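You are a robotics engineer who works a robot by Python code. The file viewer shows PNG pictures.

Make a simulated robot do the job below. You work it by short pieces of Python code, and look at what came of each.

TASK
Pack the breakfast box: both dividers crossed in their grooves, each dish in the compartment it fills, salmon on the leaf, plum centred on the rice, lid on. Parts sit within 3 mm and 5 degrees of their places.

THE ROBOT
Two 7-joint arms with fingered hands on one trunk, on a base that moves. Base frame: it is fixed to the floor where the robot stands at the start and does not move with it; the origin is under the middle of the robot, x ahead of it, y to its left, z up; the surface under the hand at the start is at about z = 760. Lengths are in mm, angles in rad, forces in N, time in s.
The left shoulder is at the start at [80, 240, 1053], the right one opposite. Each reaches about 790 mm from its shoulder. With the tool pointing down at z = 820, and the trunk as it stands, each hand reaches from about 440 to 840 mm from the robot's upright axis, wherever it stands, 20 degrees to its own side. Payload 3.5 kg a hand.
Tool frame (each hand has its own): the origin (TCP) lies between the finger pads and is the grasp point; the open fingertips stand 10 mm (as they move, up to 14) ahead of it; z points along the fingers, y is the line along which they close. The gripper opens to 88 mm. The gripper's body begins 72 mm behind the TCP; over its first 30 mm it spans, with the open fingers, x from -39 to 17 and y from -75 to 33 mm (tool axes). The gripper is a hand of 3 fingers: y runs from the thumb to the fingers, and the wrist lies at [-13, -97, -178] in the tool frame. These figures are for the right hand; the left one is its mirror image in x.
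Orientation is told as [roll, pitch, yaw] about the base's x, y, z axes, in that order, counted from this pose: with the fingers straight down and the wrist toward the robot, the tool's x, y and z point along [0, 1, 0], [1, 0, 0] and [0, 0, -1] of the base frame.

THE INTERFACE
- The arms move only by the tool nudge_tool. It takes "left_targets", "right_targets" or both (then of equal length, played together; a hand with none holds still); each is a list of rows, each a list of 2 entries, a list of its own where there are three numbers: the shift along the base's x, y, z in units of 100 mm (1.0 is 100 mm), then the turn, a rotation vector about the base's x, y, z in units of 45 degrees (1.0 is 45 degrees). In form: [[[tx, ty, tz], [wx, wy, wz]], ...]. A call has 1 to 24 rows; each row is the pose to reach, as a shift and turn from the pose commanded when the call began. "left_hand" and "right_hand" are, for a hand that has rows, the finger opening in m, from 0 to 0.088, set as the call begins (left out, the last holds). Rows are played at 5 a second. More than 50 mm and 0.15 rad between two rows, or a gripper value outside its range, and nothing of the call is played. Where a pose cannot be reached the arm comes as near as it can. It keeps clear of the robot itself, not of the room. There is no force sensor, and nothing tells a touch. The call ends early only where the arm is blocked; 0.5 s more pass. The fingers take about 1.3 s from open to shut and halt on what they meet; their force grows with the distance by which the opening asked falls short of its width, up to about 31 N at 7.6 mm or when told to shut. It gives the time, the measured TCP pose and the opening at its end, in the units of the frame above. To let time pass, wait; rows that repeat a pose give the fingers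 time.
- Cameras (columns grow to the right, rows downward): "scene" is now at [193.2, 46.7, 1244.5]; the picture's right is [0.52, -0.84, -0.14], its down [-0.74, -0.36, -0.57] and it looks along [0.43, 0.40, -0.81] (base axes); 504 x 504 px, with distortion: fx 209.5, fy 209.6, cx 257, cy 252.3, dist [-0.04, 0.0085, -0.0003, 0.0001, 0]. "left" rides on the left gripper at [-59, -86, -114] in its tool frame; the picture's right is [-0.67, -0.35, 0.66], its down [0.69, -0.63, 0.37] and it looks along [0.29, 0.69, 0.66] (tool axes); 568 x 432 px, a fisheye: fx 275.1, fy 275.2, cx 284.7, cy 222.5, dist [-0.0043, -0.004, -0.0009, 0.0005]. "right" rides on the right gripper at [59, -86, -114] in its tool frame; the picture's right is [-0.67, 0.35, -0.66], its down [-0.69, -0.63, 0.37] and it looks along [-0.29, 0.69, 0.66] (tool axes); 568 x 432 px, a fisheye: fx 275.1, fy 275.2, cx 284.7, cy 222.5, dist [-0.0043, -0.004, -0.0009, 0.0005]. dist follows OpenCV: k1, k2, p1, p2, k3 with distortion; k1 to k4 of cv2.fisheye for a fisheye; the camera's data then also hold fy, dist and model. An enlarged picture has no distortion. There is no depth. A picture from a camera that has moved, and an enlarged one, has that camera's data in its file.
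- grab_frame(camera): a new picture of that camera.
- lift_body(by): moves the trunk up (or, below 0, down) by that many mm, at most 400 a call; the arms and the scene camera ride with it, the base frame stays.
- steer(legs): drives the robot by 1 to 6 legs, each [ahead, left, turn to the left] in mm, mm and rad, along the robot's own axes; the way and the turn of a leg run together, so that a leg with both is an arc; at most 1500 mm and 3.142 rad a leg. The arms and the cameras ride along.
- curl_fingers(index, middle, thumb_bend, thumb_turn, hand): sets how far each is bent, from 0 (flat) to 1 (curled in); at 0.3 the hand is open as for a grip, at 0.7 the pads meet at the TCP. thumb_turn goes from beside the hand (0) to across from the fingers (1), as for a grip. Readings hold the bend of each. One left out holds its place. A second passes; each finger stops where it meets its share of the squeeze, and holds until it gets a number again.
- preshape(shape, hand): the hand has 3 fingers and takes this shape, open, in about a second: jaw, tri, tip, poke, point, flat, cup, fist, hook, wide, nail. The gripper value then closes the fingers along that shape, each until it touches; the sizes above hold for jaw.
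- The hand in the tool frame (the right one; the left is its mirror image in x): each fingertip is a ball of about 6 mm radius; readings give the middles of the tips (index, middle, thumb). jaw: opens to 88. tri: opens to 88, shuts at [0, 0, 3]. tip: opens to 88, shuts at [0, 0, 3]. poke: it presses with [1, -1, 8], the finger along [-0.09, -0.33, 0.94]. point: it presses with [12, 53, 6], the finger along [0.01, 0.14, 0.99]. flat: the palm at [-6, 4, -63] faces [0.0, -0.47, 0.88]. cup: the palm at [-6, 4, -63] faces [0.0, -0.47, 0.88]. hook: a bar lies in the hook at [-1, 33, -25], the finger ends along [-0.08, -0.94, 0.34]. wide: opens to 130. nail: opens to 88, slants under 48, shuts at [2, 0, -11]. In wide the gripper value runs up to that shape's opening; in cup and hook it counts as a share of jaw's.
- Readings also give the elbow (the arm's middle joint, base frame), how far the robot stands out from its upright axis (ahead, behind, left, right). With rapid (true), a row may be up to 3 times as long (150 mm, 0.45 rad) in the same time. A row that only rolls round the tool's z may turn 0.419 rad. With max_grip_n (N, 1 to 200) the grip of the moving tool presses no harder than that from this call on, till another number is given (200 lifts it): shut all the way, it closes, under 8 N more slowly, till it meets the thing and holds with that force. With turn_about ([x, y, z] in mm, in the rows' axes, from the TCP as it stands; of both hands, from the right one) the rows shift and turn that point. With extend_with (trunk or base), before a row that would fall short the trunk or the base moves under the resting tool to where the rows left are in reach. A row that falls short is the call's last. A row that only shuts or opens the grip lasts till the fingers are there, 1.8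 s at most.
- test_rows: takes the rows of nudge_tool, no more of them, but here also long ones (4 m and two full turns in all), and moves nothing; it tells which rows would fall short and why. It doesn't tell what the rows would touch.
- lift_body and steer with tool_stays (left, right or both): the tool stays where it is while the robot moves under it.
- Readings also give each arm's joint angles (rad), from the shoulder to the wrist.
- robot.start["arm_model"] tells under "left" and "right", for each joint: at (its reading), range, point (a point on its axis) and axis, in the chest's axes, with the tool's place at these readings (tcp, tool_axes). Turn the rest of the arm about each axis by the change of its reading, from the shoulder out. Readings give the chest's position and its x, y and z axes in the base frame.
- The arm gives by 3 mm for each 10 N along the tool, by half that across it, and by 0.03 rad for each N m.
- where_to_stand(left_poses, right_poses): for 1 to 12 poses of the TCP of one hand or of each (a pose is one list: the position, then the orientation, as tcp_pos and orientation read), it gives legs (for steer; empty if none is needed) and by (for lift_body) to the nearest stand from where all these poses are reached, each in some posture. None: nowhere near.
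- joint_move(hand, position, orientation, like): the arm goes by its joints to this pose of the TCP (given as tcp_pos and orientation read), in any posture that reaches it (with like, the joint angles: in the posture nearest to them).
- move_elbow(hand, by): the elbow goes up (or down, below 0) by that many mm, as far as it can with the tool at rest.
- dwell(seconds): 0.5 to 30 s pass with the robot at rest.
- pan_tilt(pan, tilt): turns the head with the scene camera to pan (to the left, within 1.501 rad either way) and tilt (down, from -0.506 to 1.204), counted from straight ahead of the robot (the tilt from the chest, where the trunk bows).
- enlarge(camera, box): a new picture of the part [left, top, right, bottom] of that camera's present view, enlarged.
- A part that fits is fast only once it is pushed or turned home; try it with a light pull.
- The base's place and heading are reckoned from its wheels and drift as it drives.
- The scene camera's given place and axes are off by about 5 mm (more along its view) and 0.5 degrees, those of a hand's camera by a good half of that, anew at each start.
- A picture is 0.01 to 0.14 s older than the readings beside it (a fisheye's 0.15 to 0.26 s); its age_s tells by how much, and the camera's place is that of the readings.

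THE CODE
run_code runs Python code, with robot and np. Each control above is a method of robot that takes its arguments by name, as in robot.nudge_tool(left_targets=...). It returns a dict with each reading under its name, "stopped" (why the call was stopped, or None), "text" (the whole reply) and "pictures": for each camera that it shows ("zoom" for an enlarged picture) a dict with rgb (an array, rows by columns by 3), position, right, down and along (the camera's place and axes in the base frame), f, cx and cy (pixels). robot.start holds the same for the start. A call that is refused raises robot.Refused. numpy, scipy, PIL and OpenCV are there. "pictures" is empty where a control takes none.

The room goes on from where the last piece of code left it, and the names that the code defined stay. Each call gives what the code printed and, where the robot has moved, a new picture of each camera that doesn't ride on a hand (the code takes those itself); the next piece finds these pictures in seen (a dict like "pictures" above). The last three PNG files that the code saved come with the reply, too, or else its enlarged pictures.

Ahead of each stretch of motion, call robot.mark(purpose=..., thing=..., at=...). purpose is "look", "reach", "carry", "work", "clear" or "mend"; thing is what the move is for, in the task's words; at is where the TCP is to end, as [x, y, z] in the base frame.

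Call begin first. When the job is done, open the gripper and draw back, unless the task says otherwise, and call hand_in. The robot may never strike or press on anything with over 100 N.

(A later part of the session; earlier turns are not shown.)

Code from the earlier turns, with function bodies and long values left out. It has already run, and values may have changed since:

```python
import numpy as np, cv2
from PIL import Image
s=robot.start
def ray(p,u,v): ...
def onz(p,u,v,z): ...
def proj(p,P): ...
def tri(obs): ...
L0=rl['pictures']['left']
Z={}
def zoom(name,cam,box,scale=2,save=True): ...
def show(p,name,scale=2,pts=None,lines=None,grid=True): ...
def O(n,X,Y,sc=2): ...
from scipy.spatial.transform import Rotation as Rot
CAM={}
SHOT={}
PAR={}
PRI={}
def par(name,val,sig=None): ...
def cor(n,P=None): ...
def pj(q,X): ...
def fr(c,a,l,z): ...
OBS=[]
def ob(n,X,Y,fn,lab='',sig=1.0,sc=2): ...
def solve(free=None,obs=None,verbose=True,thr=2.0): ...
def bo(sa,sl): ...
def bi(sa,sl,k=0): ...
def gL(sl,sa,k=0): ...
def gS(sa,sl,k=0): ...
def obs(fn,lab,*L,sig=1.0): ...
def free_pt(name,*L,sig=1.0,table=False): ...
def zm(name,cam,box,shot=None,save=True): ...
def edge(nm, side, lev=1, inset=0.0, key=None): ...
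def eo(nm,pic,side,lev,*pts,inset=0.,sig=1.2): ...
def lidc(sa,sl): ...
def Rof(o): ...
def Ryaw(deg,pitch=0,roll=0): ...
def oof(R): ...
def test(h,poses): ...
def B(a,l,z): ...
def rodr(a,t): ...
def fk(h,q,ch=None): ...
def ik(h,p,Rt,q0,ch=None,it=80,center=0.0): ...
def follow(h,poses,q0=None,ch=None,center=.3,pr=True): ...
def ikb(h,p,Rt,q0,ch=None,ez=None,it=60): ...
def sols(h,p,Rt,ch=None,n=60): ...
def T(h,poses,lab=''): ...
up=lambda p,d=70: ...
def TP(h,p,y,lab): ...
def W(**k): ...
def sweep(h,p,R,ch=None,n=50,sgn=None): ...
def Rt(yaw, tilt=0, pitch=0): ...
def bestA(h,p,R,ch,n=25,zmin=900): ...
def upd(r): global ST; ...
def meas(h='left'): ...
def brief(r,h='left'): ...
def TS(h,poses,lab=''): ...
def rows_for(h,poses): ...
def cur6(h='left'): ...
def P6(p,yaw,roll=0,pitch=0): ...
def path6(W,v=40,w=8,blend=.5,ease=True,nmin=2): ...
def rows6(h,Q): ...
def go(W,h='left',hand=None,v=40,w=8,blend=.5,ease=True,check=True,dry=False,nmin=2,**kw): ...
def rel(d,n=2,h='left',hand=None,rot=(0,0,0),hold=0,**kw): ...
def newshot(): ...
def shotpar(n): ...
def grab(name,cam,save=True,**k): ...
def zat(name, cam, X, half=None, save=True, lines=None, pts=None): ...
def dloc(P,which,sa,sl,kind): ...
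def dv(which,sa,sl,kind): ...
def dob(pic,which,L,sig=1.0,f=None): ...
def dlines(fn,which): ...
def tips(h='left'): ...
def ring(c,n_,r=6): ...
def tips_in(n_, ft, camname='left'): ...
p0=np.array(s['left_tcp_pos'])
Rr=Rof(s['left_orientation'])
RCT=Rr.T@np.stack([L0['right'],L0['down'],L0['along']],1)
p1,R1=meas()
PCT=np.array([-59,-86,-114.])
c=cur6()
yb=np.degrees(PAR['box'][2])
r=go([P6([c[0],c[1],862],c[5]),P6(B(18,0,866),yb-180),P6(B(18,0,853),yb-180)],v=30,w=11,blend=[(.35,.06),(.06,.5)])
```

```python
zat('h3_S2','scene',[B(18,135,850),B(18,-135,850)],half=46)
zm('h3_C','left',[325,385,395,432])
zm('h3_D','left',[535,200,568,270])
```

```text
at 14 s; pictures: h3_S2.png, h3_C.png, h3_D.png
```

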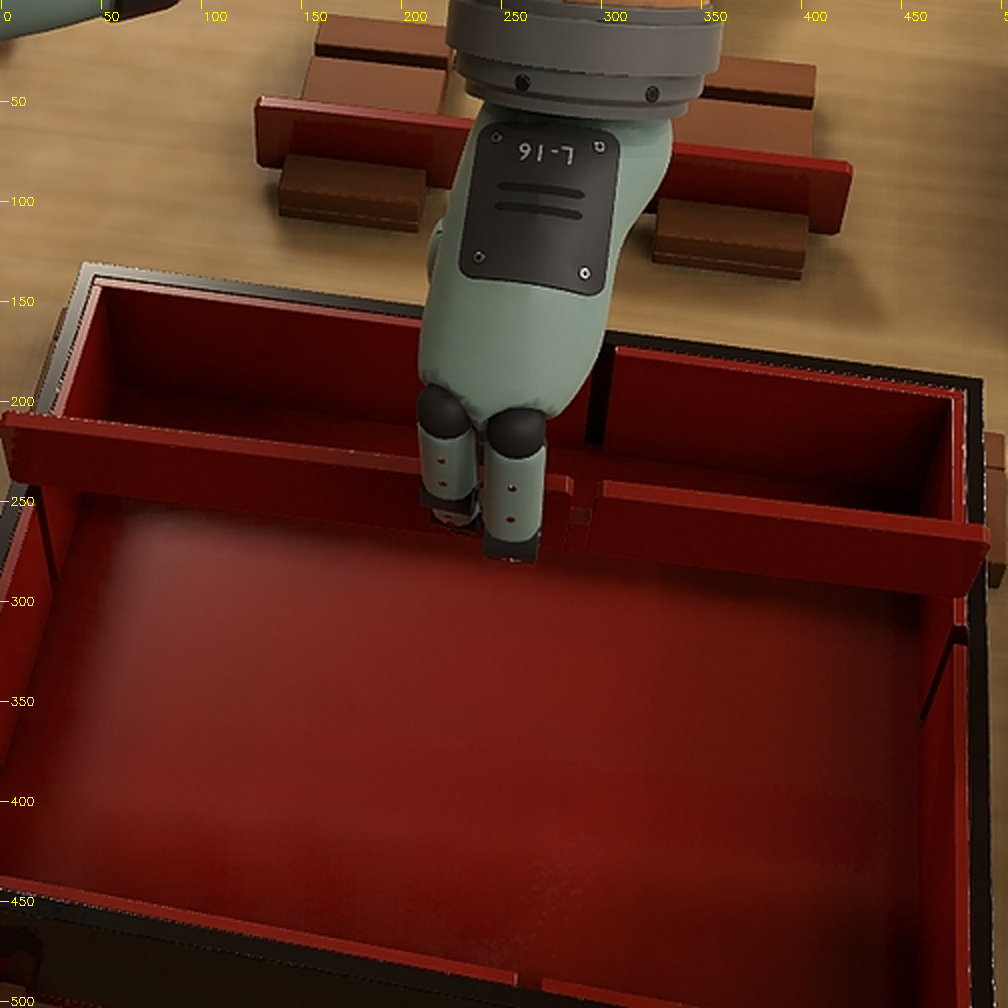

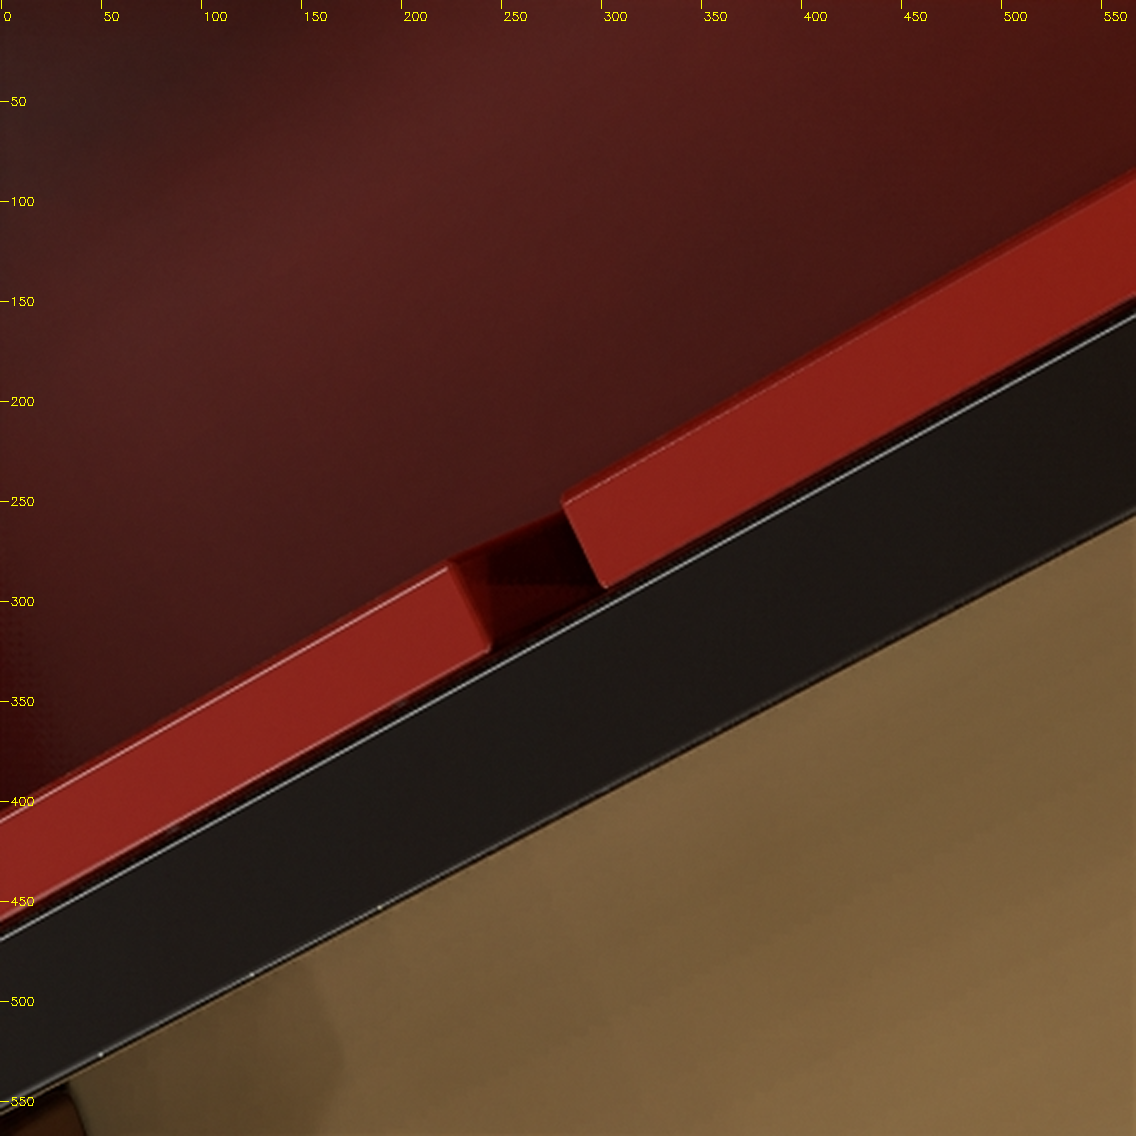

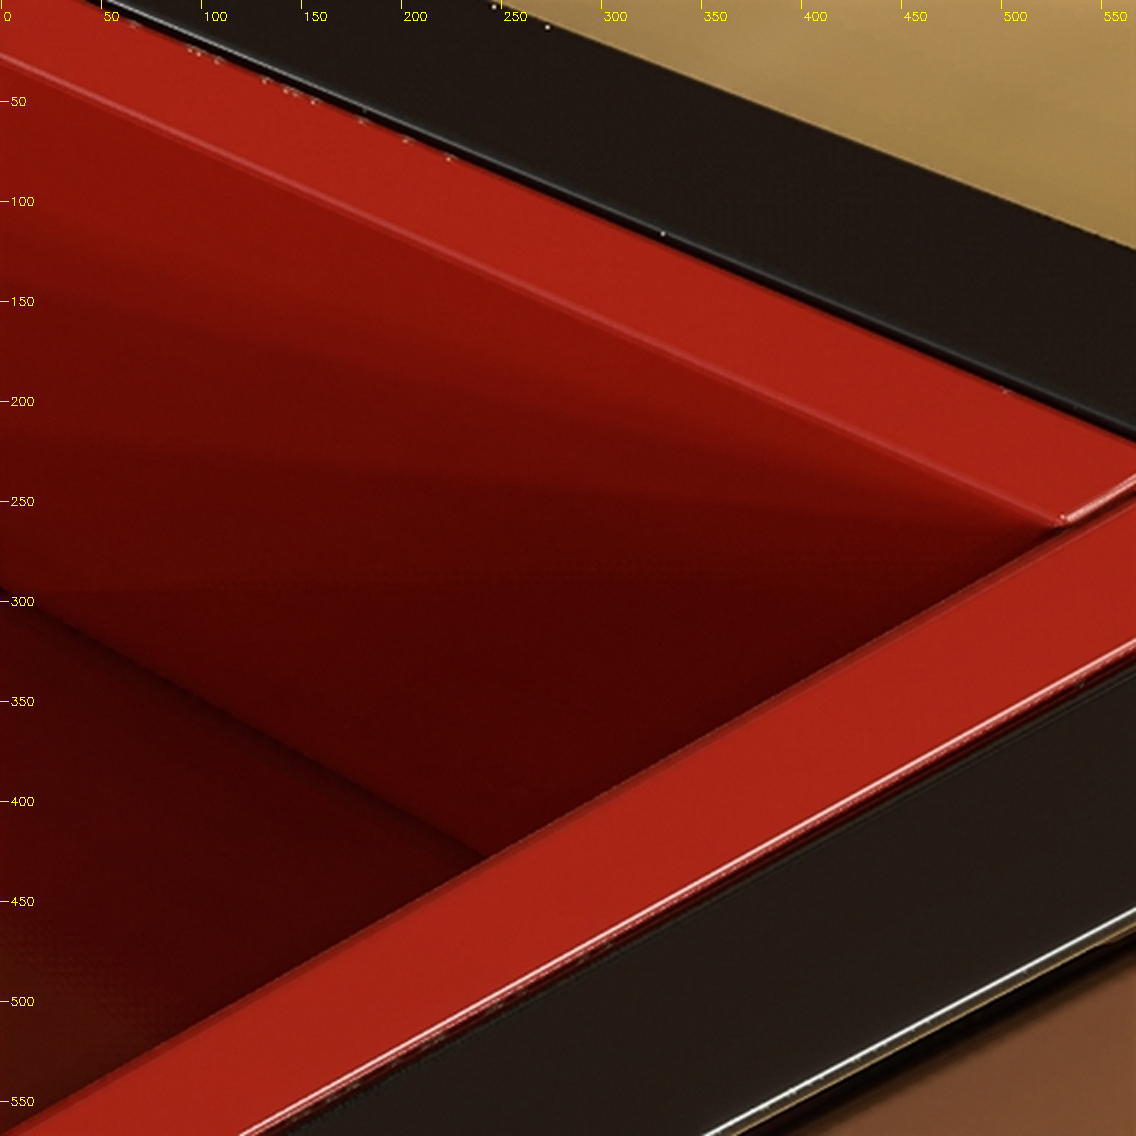

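```python
def held(key):
    def f(which,sa,sl,kind):
        def fn(P):
            h=P[key]; return h[:3]+Rot.from_euler('ZYX',h[3:]).as_matrix()@dloc(P,which,sa,sl,kind)
        return fn
    return f
par('hL3',[*B(18,0,861),PAR['box'][2]-np.pi,0,0]); H3=held('hL3')
dob('h3_A','L',[(1,-1,'top',596,323),(-1,-1,'top',651,329),(-1,-1,'et',677,326),(-1,-1,'eb',750,552),(-1,-1,'bot',737,585)],f=H3)
dob('h3_B','L',[(1,1,'top',253,581),(-1,1,'top',253,636),(-1,1,'et',260,645),(-1,1,'eb',513,652),(-1,1,'bot',538,643)],f=H3)
dob('h3_S2','L',[(-1,-1,'top',8,411),(1,-1,'bot',15,483),(1,1,'bot',962,597),(1,1,'et',990,546),(-1,1,'top',984,526)],f=H3,sig=1.3)
dob('h3_S','L',[(-1,-1,'top',159,220),(1,-1,'bot',165,276),(1,1,'bot',915,367),(1,1,'et',932,326)],f=H3,sig=1.3)
obs(bo(-1,1),'oFL',('h3_A',104,368),('h3_S',61,593)); obs(bi(-1,1),'iFL',('h3_A',100,429))
obs(gL(1,-1),'gLf',('h3_A',747,714)); obs(gL(1,1),'gLb',('h3_A',803,739))
obs(gL(1,-1,1),'gLfb',('h3_A',788,946),sig=2); obs(gL(1,1,1),'gLbb',('h3_A',838,970),sig=2)
obs(gL(-1,1),'gRb',('h3_B',630,574),('h3_S2',953,623)); obs(gL(-1,-1),'gRf',('h3_S2',953,644)); obs(gL(-1,1,1),'gRbb',('h3_B',946,558),sig=2); obs(gL(-1,-1,1),'gRfb',('h3_B',931,522),sig=2)
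obs(gS(1,-1),'gBr',('h3_C',449,566),('h3_S2',616,355),sig=1.5); obs(gS(1,1),'gBl',('h3_C',561,502),sig=1.5)
obs(bi(1,1),'iBL',('h3_D',1058,528),sig=2.5); obs(bi(1,1),'iBL',('h3_S2',102,287))
obs(bo(1,1),'oBL',('h3_S',218,103),('h3_S2',83,262)); obs(bo(1,-1),'oBR',('h3_S',926,196),('h3_S2',983,380)); obs(bo(-1,-1),'oFR',('h3_S',936,761))
obs(gS(-1,1),'gFl',('h3_S2',517,972)); obs(gS(-1,-1),'gFr',('h3_S2',542,978))
par('gd',[3.5])
def gLo(sl,sa): return lambda P:fr(P['box'],P['gr'][0]+sa*P['gr'][2]/2,sl*(P['bi'][1]+P['gd'][0]),P['bz'][0])
def gSo(sa,sl): return lambda P:fr(P['box'],sa*(P['bi'][0]+P['gd'][0]),P['gr'][1]+sl*P['gr'][2]/2,P['bz'][0])
obs(gLo(1,-1),'gLfo',('h3_A',774,690)); obs(gLo(1,1),'gLbo',('h3_A',834,715)); obs(gSo(1,-1),'gBro',('h3_C',493,651),sig=2); obs(gSo(1,1),'gBlo',('h3_C',607,591),sig=2)
obs(lambda P:P['pt_plum'],'plum',('h3_B',379,361),sig=2)
dob('h3_S2','S',[(0,1,'mid',259,99),(0,-1,'mid',851,164)],sig=1.5)
for n in ('d2_R','h3_A','h3_S'): shotpar(n)
SD=solve(thr=2.5)
for k in PAR:
    if k.startswith('sh_'): print(k,PAR[k][:3],PAR[k][3:]*1000)
def inbox(X):
    c=PAR['box']; d=np.array(X)[:2]-c[:2]; cs,sn=np.cos(c[2]),np.sin(c[2]); return np.array([cs*d[0]+sn*d[1],-sn*d[0]+cs*d[1],X[2]])
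def report(key,which):
    H=held(key)
    print('angles',np.degrees(PAR[key][3:]-[PAR['box'][2],0,0]))
    for sl in (1,-1): print(sl,'top',inbox(H(which,0,sl,'et')(PAR)),'bottom',inbox(H(which,0,sl,'eb')(PAR)))
report('hL3','L')
```

```text
cost 119.15493829501779 n 527
m_scene [1.9475, 1.7557, 4.2399, 0.0104, -0.0063, 0.0042] +- [1.0662, 1.3226, 1.8279, 0.0015, 0.0017, 0.0018]
m_left [-1.6099, 0.3142, -2.6033, -0.0, -0.001, -0.0004] +- [1.3002, 0.7696, 1.4216, 0.0016, 0.0013, 0.0016]
m_right [0.5731, 0.6316, 5.1363, -0.0065, 0.0014, -0.0014] +- [1.7271, 1.3566, 2.0485, 0.0024, 0.0031, 0.0027]
box [439.1687, 183.2214, 0.3383] +- [0.4945, 0.6826, 0.0019]
bo [107.1188, 137.1062] +- [0.2124, 0.2573]
bi [98.1076, 128.4609] +- [0.1892, 0.2395]
bz [814.5118, 763.2805] +- [1.9162, 1.9751]
gr [18.1489, -28.1034, 6.2849] +- [0.1063, 0.1585, 0.1015]
zt [757.5133] +- [1.9912]
rice [729.5054, 57.1733, 0.343] +- [0.8696, 0.8574, 0.0033]
rice_d [75.6239, 55.146, 42.3444, 5.8791] +- [0.3056, 0.2456, 0.6801, 0.6374]
blue [317.3143, 407.776, -0.0694] +- [0.6945, 1.0325, 0.0038]
blue_d [37.3198, 75.6604, 42.1296, 5.188] +- [0.2618, 0.3902, 1.0839, 1.2342]
white [260.9744, 610.8134, 0.3219] +- [0.9095, 1.4896, 0.0034]
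white_d [47.6521, 55.8175, 41.7207, 4.8586] +- [0.2287, 0.4979, 1.1504, 0.7442]
green [785.6633, 291.0883, -0.1249] +- [1.0482, 0.8332, 0.0043]
green_d [37.5907, 47.4517, 42.4784, 5.8246] +- [0.2634, 0.1865, 0.8109, 1.0698]
lid [513.4765, 588.307, 0.2122] +- [1.1568, 1.7262, 0.0028]
lid_d [106.2116, 136.7925, 9.4114, -0.0] +- [0.4456, 0.6083, 1.4884, 0.01]
dv [4.9411, 32.2082, 2.0467, 795.2943] +- [0.0587, 0.144, 0.0569, 1.9387]
dL [680.2697, 268.3837, 0.3394] +- [0.5175, 0.7231, 0.0023]
dS [632.8709, 251.6791, 0.3396] +- [0.4843, 0.6969, 0.0022]
dlen [131.6602, 101.5662] +- [0.2852, 0.2398]
slot [28.3085, -18.0227, 5.6339] +- [0.3617, 0.1468, 0.1652]
hL3 [453.7095, 188.4949, 862.0845, -2.7541, 0.0913, -0.0183] +- [0.513, 0.6938, 1.9121, 0.0023, 0.0045, 0.0018]
gd [3.2065] +- [0.0919]
  res blue_s blueR0 [-3.04]
  res blue_s blueR0 [2.87]
  res div_l longL [-0.85  2.65]
  res h3_S2 L11et [ 2.97 -1.7 ]
  res h3_S2 L-11top [ 2.26 -2.58]
  res h3_S L11et [ 2.87 -0.97]
  res h3_A iFL [-2.95 -0.37]
  res h3_B gRbb [-1.47  3.03]
  res h3_B gRfb [-0.99 -3.68]
  res h3_D iBL [ 6.1  -1.21]
sh_left0 [0.43 0.6  0.3 ] [0.92 0.8  1.11]
sh_scene0 [0.01 0.13 0.21] [ 0.18 -0.33  0.38]
sh_right0 [0.02 0.02 0.05] [-0.46  0.12 -0.12]
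sh_left1 [1.51 0.25 1.42] [ 0.05  0.76 -0.14]
sh_left2 [-0.46 -0.33 -0.33] [-0.09 -0.69  0.5 ]
sh_left3 [-2.15 -0.47 -1.54] [-0.88 -0.99 -1.71]
sh_scene3 [ 0.02 -0.11 -0.19] [ 0.06  0.16 -0.26]
angles [-177.19    5.23   -1.05]
1 top [  22.33 -131.27  857.64] bottom [  24.87 -130.63  829.65]
-1 top [  8.97 131.66 862.45] bottom [ 11.5  132.3  834.46]
at 14 s; pictures: none, as the robot has not moved
```

```python
def shotpar(n):
    k='sh_'+SHOT[n]; sg=[1,1,1,.0015,.0015,.0015] if CAM[n]!='scene' else [.6,.6,.6,.001,.001,.001]
    if k not in PAR: par(k,np.zeros(6),sg)
    PRI[k]=(np.zeros(6),np.array(sg))
for n in ('L0','S0','R0','L1','d2_R','h3_A','h3_S'): shotpar(n)
OBS[:]=[o for o in OBS if not (o[0] in('h3_S2','h3_S') and o[5] in ('L11et','L-11top')) and o[5] not in('blueR0','gRfb')]
SD=solve(verbose=False)
for k in ('m_left','m_scene','box','bo','bi','bz','gr','gd','zt','dv','dlen','hL3'): print(k,np.round(PAR[k],4).tolist(),np.round(SD[k],3).tolist())
for k in PAR:
    if k.startswith('sh_'): print(k,PAR[k][:3],PAR[k][3:]*1000)
report('hL3','L')
def corr_move(key,tp,tyaw):
    h=PAR[key]; Rn=Rot.from_euler('ZYX',h[3:]); Rg=Rot.from_euler('ZYX',[tyaw,0,0]); dR=Rg*Rn.inv()
    p=meas()[0]; pn=np.array(tp)+dR.apply(p-h[:3]); return pn-p,np.degrees(dR.as_rotvec())
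d,w=corr_move('hL3',B(PAR['gr'][0],0,PAR['bz'][0]+PAR['dv'][1]+4),PAR['box'][2]-np.pi); print(d,w)
rows=[[(d*i/3/100).tolist(),(w*i/3/45).tolist()] for i in (1,2,3)]+[[((d+[0,0,-55])/100).tolist(),(w/45).tolist()]]
print(robot.test_rows(left_targets=rows)['text'])
```

```text
m_left [-1.4673, 0.3903, -2.3802, 0.0, -0.0014, -0.0006] [1.353, 0.915, 1.518, 0.002, 0.001, 0.002]
m_scene [1.3528, 1.7476, 5.0465, 0.0107, -0.0057, 0.0043] [1.341, 1.436, 2.09, 0.002, 0.002, 0.002]
box [439.0954, 183.5427, 0.3383] [0.738, 0.861, 0.002]
bo [106.9277, 136.8838] [0.298, 0.372]
bi [97.9831, 128.2715] [0.27, 0.349]
bz [814.904, 763.8556] [1.986, 2.07]
gr [18.0402, -28.1211, 6.3043] [0.11, 0.169, 0.102]
gd [3.2354] [0.092]
zt [757.8215] [2.087]
dv [4.9289, 32.1861, 2.0495, 795.3354] [0.06, 0.158, 0.057, 2.031]
dlen [131.5176, 101.4369] [0.397, 0.319]
hL3 [453.6994, 188.722, 862.5631, -2.7537, 0.0902, -0.0186] [0.748, 0.876, 1.971, 0.003, 0.005, 0.002]
sh_left0 [0.67 1.06 0.4 ] [1.89 0.76 0.65]
sh_scene0 [-0.    0.1   0.14] [ 0.22 -0.17  0.09]
sh_right0 [0.08 0.04 0.29] [-0.75  0.24 -0.19]
sh_left1 [1.55 0.29 1.46] [-0.13  0.16  0.23]
sh_left2 [-0.71 -0.3  -0.35] [-0.2  -0.41  0.59]
sh_left3 [-2.39 -0.91 -1.96] [-1.4  -0.7  -1.78]
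sh_scene3 [ 0.04 -0.05 -0.09] [-0.05  0.06 -0.01]
angles [-177.16    5.17   -1.06]
1 top [  22.4  -131.24  858.09] bottom [  24.91 -130.59  830.12]
-1 top [  8.95 131.41 862.95] bottom [ 11.45 132.05 834.98]
[  1.56   0.34 -11.36] [-2.83  4.46 -2.88]
every row is in reach
left fingertips at the last pose, as now bent (base frame): [[450.0, 191.0, 785.0], [455.0, 178.0, 784.0], [463.0, 189.0, 785.0]]
at 14 s; pictures: scene
```

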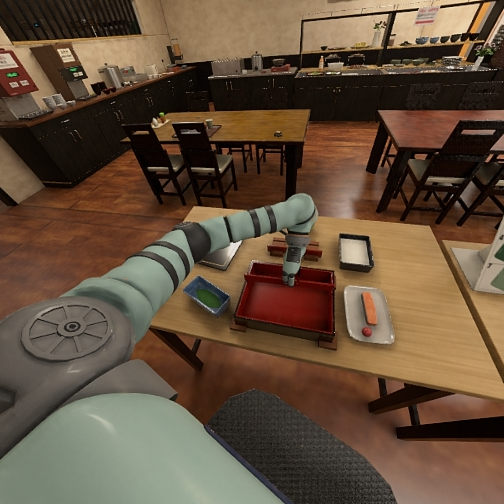

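```python
robot.mark(purpose='carry',thing='long divider',at=B(18,0,789).tolist())
r=rel(d,n=3,rot=w)
newshot()
def pred(key,newkey,d,w):
    h=PAR[key]; dR=Rot.from_rotvec(np.radians(w)); p=meas()[0]-d
    par(newkey,np.r_[p+d+dR.apply(h[:3]-p),(dR*Rot.from_euler('ZYX',h[3:])).as_euler('ZYX')])
pred('hL3','hL4',d,w); H4=held('hL4')
zm('h4_A','left',[415,75,495,175])
zm('h4_B','left',[178,335,258,415])
zat('h4_S','scene',[B(18,135,830),B(18,-135,830)],half=48)
```

```text
t 14.6 stopped None pos [457.0, 188.5, 843.2] ori [   1.26   -4.93 -163.18] open 0.1 q [1.087, 0.665, -0.939, 1.154, 2.705, -2.457, -1.213] elb [315.6, 357.4, 1049.8] chest [8.6, -0.2, 1166.1] base [1.5, -4.9, -0.001]
at 15 s; pictures: scene, h4_A.png, h4_B.png, h4_S.png
```

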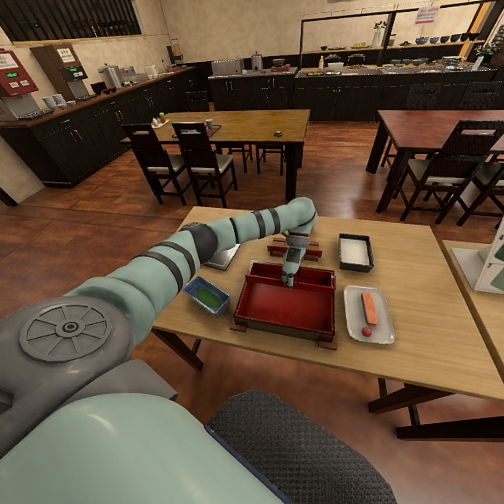

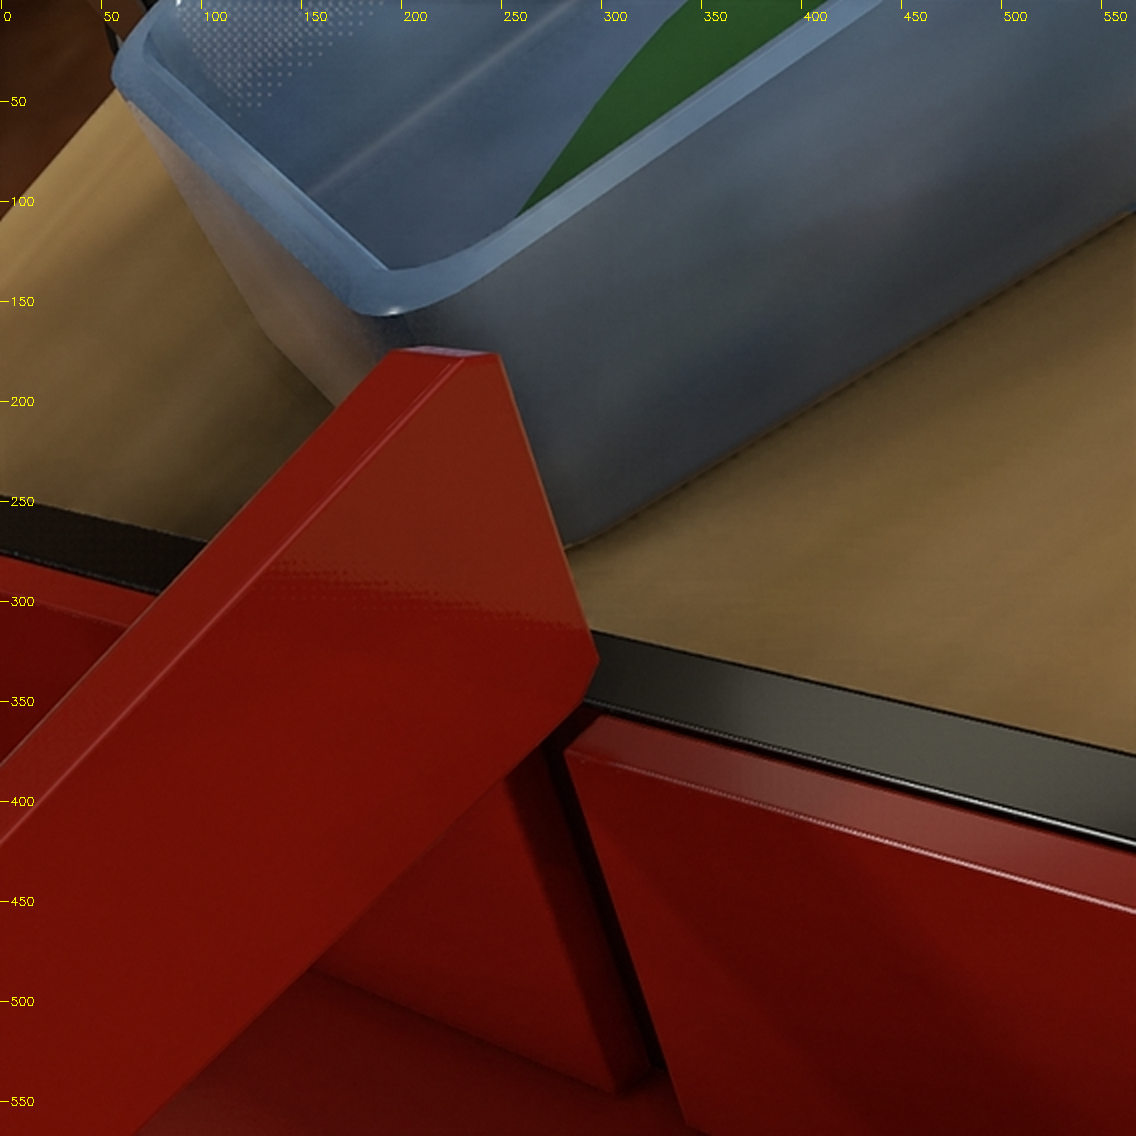

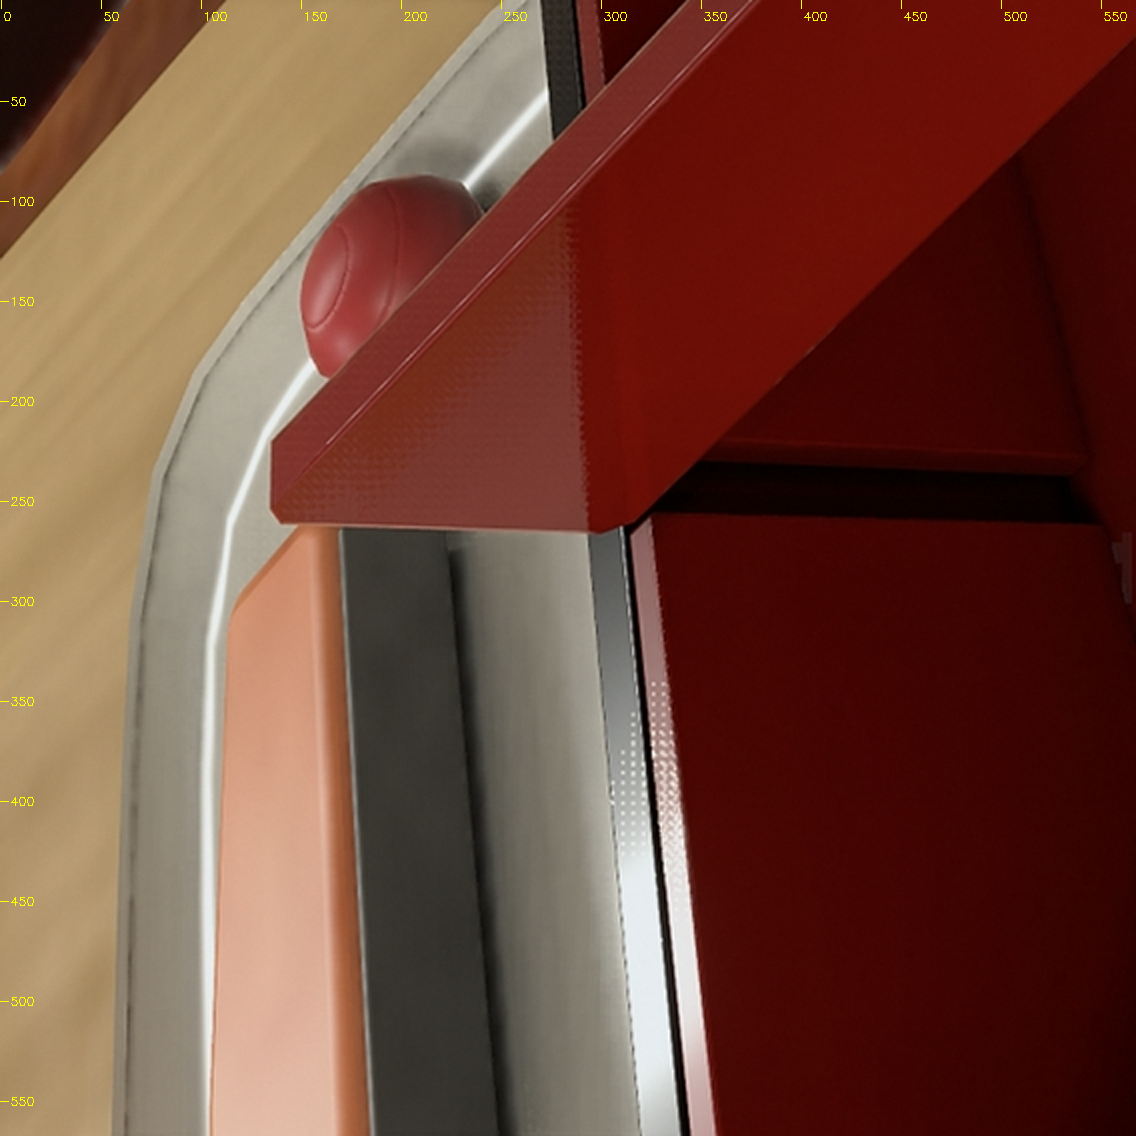

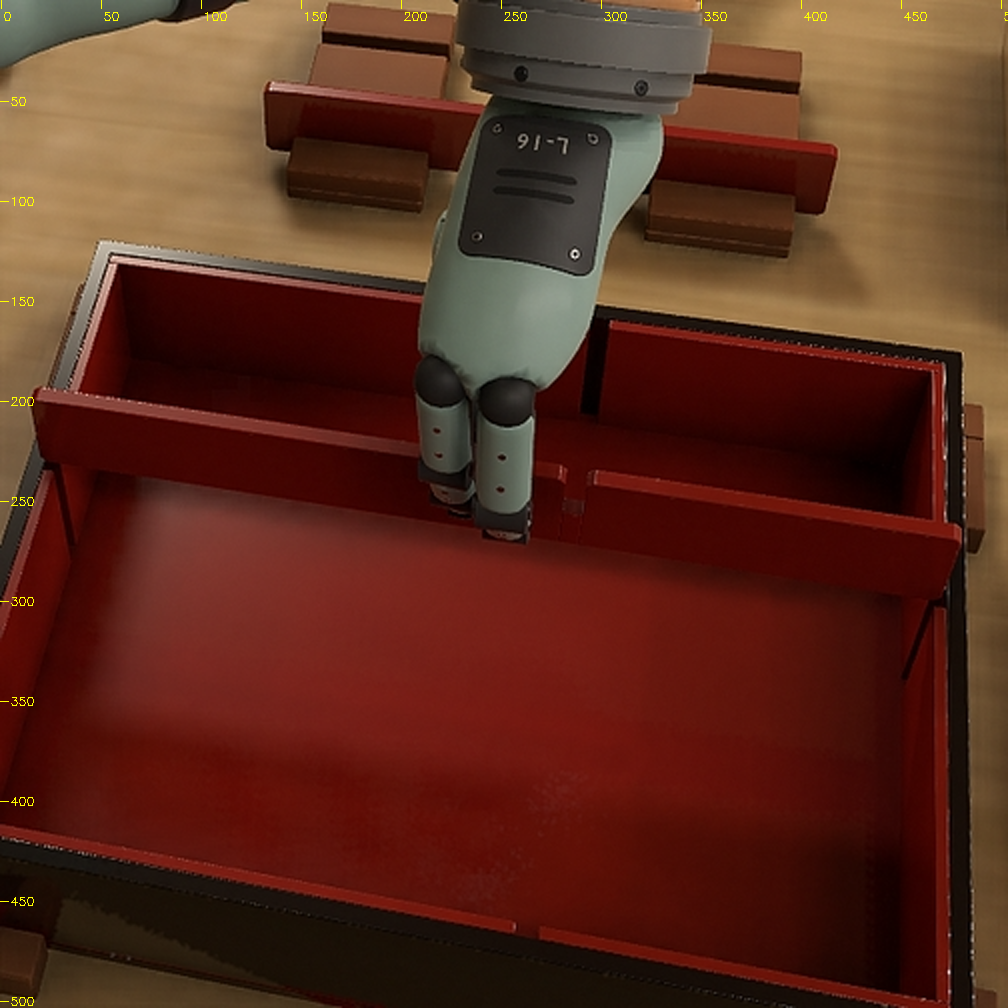

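```python
dob('h4_A','L',[(1,-1,'top',391,350),(-1,-1,'top',463,357),(-1,-1,'et',499,354),(-1,-1,'eb',599,659),(-1,-1,'bot',581,702)],f=H4)
dob('h4_B','L',[(1,1,'top',271,442),(-1,1,'top',271,511),(-1,1,'et',281,523),(-1,1,'eb',596,533),(-1,1,'bot',628,524)],f=H4)
dob('h4_S','L',[(-1,-1,'top',39,388),(1,-1,'bot',47,463),(1,1,'bot',937,599)],f=H4,sig=1.3)
obs(gL(1,1),'gLb',('h4_A',565,750)); obs(gLo(1,1),'gLbo',('h4_A',603,714)); obs(gL(1,-1,1),'gLfb',('h4_A',616,1098),sig=2); obs(gL(1,1,1),'gLbb',('h4_A',690,1125),sig=2)
obs(gL(-1,1),'gRb',('h4_B',652,514)); obs(gLo(-1,1),'gRbo',('h4_B',629,537)); obs(gL(-1,1,1),'gRbb',('h4_B',1099,524),sig=2)
def oedge(side):
    e={'L':((1,1),(-1,1)),'R':((1,-1),(-1,-1)),'B':((1,1),(1,-1)),'F':((-1,1),(-1,-1))}[side]
    def fn(P):
        a,b=bo(*e[0])(P),bo(*e[1])(P); m=(a+b)/2; return (m+(a-m)*.2,m+(b-m)*.2)
    return fn
obs(oedge('L'),'oL',('h4_A',5,495),('h4_A',1130,751)); obs(oedge('R'),'oR',('h4_B',542,5),('h4_B',640,1130))
obs(bo(1,1),'oBL',('h4_S',99,240)); obs(bo(1,-1),'oBR',('h4_S',962,353)); obs(gS(-1,1),'gFl',('h4_S',516,923)); obs(gS(-1,-1),'gFr',('h4_S',539,929)); obs(gL(-1,-1),'gRf',('h4_S',932,607)); obs(gL(1,-1),'gLf',('h4_S',55,472))
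shotpar('h4_A'); shotpar('h4_S')
SD=solve(verbose=False)
def resid_show(pics,thr=1.5):
    for n,fn,u,v,sg,lab in OBS:
        if n in pics:
            X=fn(PAR)
            if not isinstance(X,tuple):
                e=pj(cor(n),X)[0]-[u,v]
                if np.linalg.norm(e)>thr: print('  res',n,lab,e)
resid_show(('h4_A','h4_B','h4_S'))
for k in ('m_left','box','bi','bz','gr','gd','zt','dv','dlen','hL4','sh_'+SHOT['h4_A']): print(k,np.round(PAR[k],4).tolist(),np.round(SD[k],3).tolist())
report('hL4','L')
```

```text
code10:59: RuntimeWarning: invalid value encountered in sqrt
  cov=np.linalg.pinv(r.jac.T@r.jac,rcond=1e-15); sd=np.sqrt(np.diag(cov))
  res h4_B L-11top [-1.2  -0.94]
  res h4_B L-11bot [ 2.22 -0.81]
  res h4_A gLfb [ 1.49 -2.5 ]
  res h4_A gLbb [-0.85 -1.45]
  res h4_B gRbb [1.99 1.25]
m_left [-0.7777, -0.0105, -2.5239, 0.0003, -0.0017, -0.0011] [1.273, 0.823, 1.278, 0.002, 0.001, 0.002]
box [439.2113, 182.7748, 0.3385] [0.545, 0.603, 0.002]
bi [97.9826, 128.2014] [0.258, 0.332]
bz [814.9218, 763.8085] [1.866, 1.925]
gr [18.0615, -28.1126, 6.3014] [0.107, 0.162, 0.097]
gd [3.214] [0.077]
zt [757.7853] [1.971]
dv [4.9409, 32.0, 2.0086, 795.2049] [0.055, 0.136, 0.047, 1.918]
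dlen [131.5013, 101.4056] [0.37, 0.299]
hL4 [456.443, 189.4395, 848.9669, -2.8017, 0.0132, -0.0049] [0.568, 0.628, 1.854, 0.003, 0.004, 0.002]
sh_left4 [0.5334, -0.876, -0.0673, 0.0002, -0.0, -0.0007] [0.808, 0.743, 0.719, 0.001, 0.001, 0.001]
angles [-179.92    0.76   -0.28]
1 top [  18.68 -130.92  846.31] bottom [  19.05 -130.79  818.33]
-1 top [ 18.31 132.07 847.61] bottom [ 18.68 132.21 819.63]
at 15 s; pictures: none, as the robot has not moved
```

```python
d,w=corr_move('hL4',B(PAR['gr'][0],0,PAR['hL4'][2]),PAR['box'][2]-np.pi); print(d,w)
def rows_rel(L): return [[(np.array(a,float)/100).tolist(),(np.array(b,float)/45).tolist()] for a,b in L]
def play(L,h='left',hand=None,**kw):
    a={h+'_targets':rows_rel(L)}; a.update(kw)
    if hand is not None: a[h+'_hand']=hand/1000
    r=robot.nudge_tool(**a); upd(r); brief(r,h); return r
robot.mark(purpose='carry',thing='long divider',at=B(18,0,789).tolist())
r=play([(d,w),(d+[0,0,-1],w),(d+[0,0,-4],w),(d+[0,0,-7],w)])
print(r['left_fingertips'])
newshot(); pred('hL4','hL5',d+[0,0,-7],w); H5=held('hL5')
zm('h5_A','left',[415,75,495,175])
zm('h5_B','left',[178,335,258,415])
```

```text
[-0.26 -0.72  0.  ] [-0.52  0.62 -0.08]
t 15.8 stopped None pos [456.3, 187.4, 836.2] ori [   1.89   -5.73 -163.35] open 0.1 q [1.077, 0.649, -0.932, 1.126, 2.7, -2.457, -1.237] elb [315.9, 351.0, 1048.6] chest [8.6, -0.1, 1166.2] base [1.5, -4.9, -0.001]
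[[-5.2, 5.3, 2.3], [9.4, 3.7, 4.4], [-0.1, -5.2, 1.6]]
at 16 s; pictures: scene, h5_A.png, h5_B.png
```

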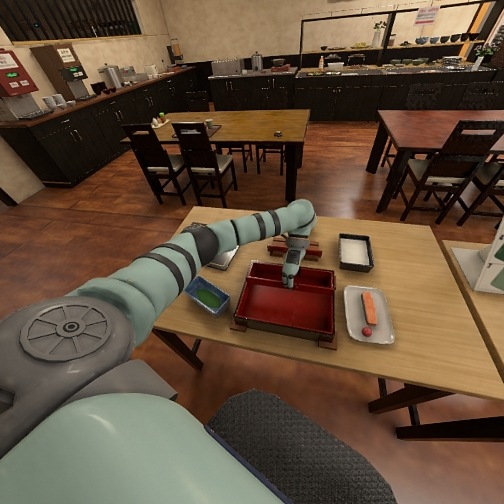

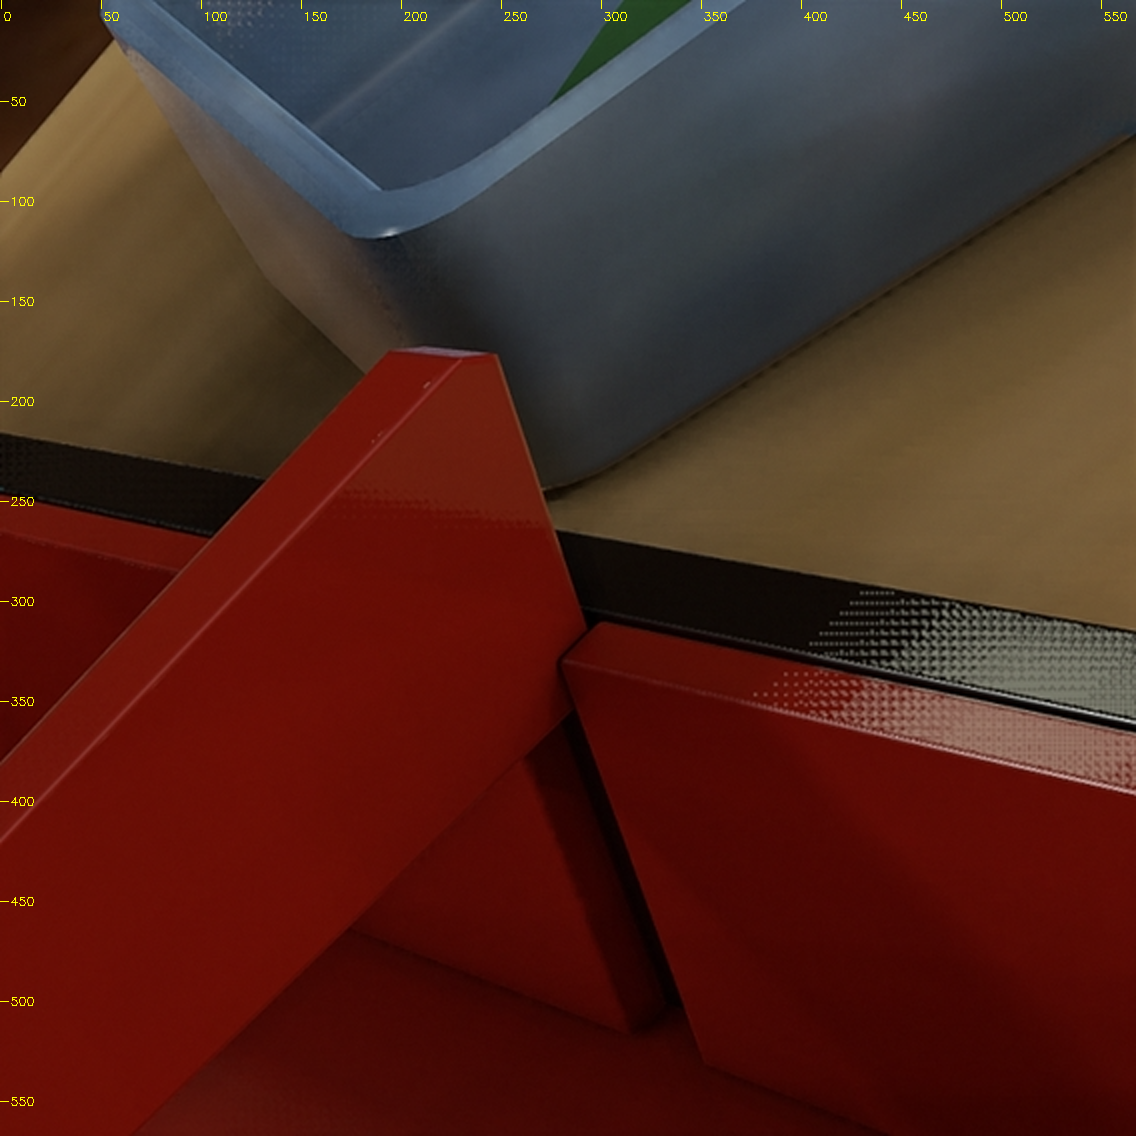

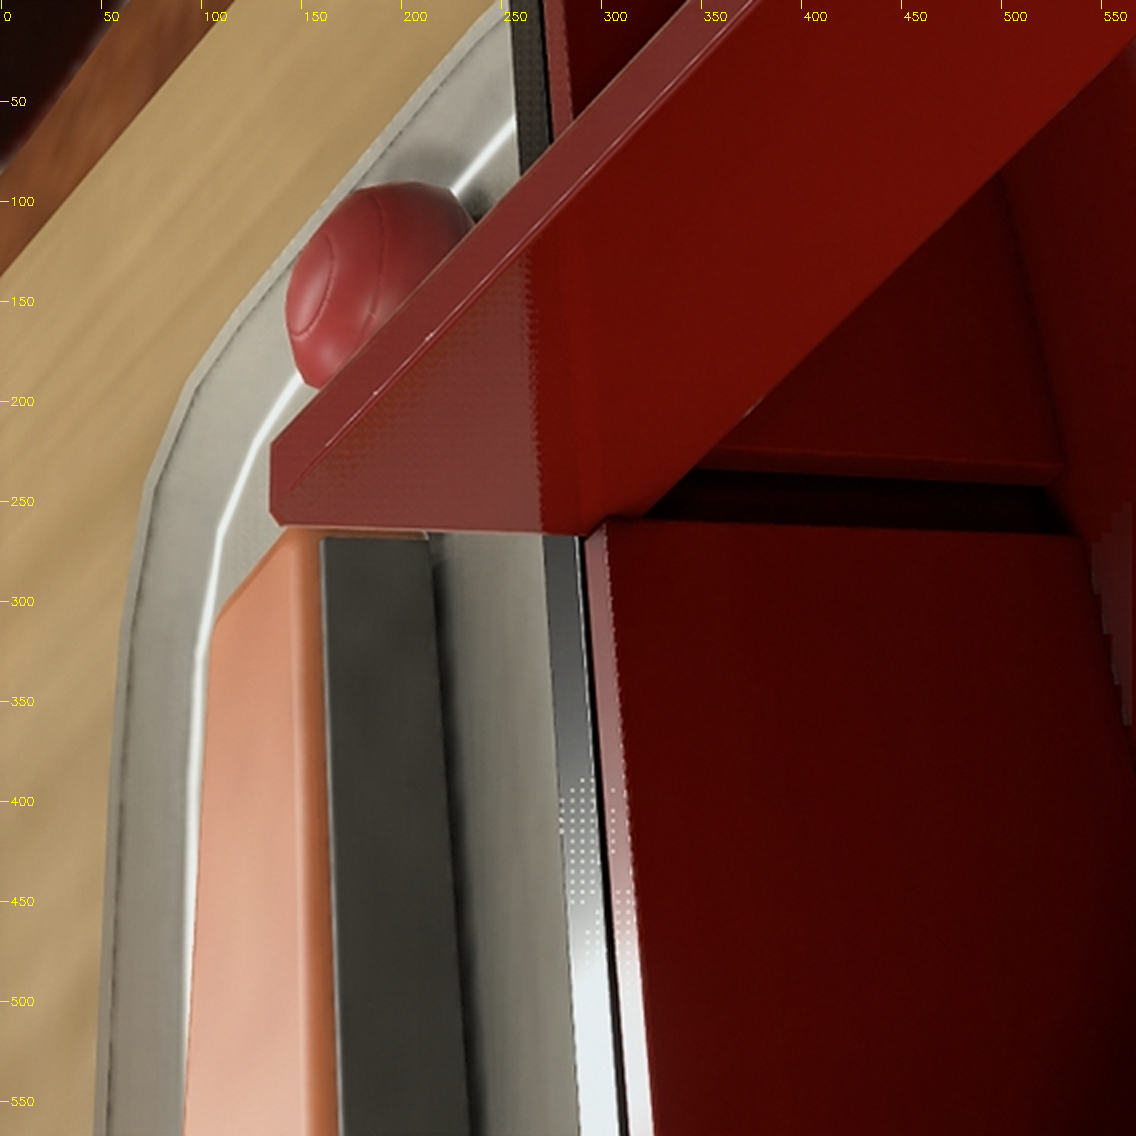

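```python
robot.mark(purpose='carry',thing='long divider',at=[456,188,790])
z0=(0,0,0)
r=play([([0,0,-z],z0) for z in (4,12,21,30,38,43,45.5,46.8)])
print(r['left_fingertips'])
newshot()
zm('h6_A','left',[415,60,505,175])
zm('h6_B','left',[165,325,265,425])
zat('h6_S','scene',[B(18,135,800),B(18,-135,800)],half=48)
```

```text
t 17.6 stopped None pos [457.0, 186.7, 788.8] ori [   1.78   -5.84 -163.41] open 0.1 q [1.021, 0.553, -0.887, 0.983, 2.546, -2.435, -1.361] elb [312.7, 330.0, 1019.9] chest [8.4, -0.2, 1166.2] base [1.5, -4.9, -0.001]
[[-5.2, 5.3, 2.3], [9.4, 3.7, 4.4], [-0.1, -5.2, 1.6]]
at 18 s; pictures: scene, h6_A.png, h6_B.png, h6_S.png
```

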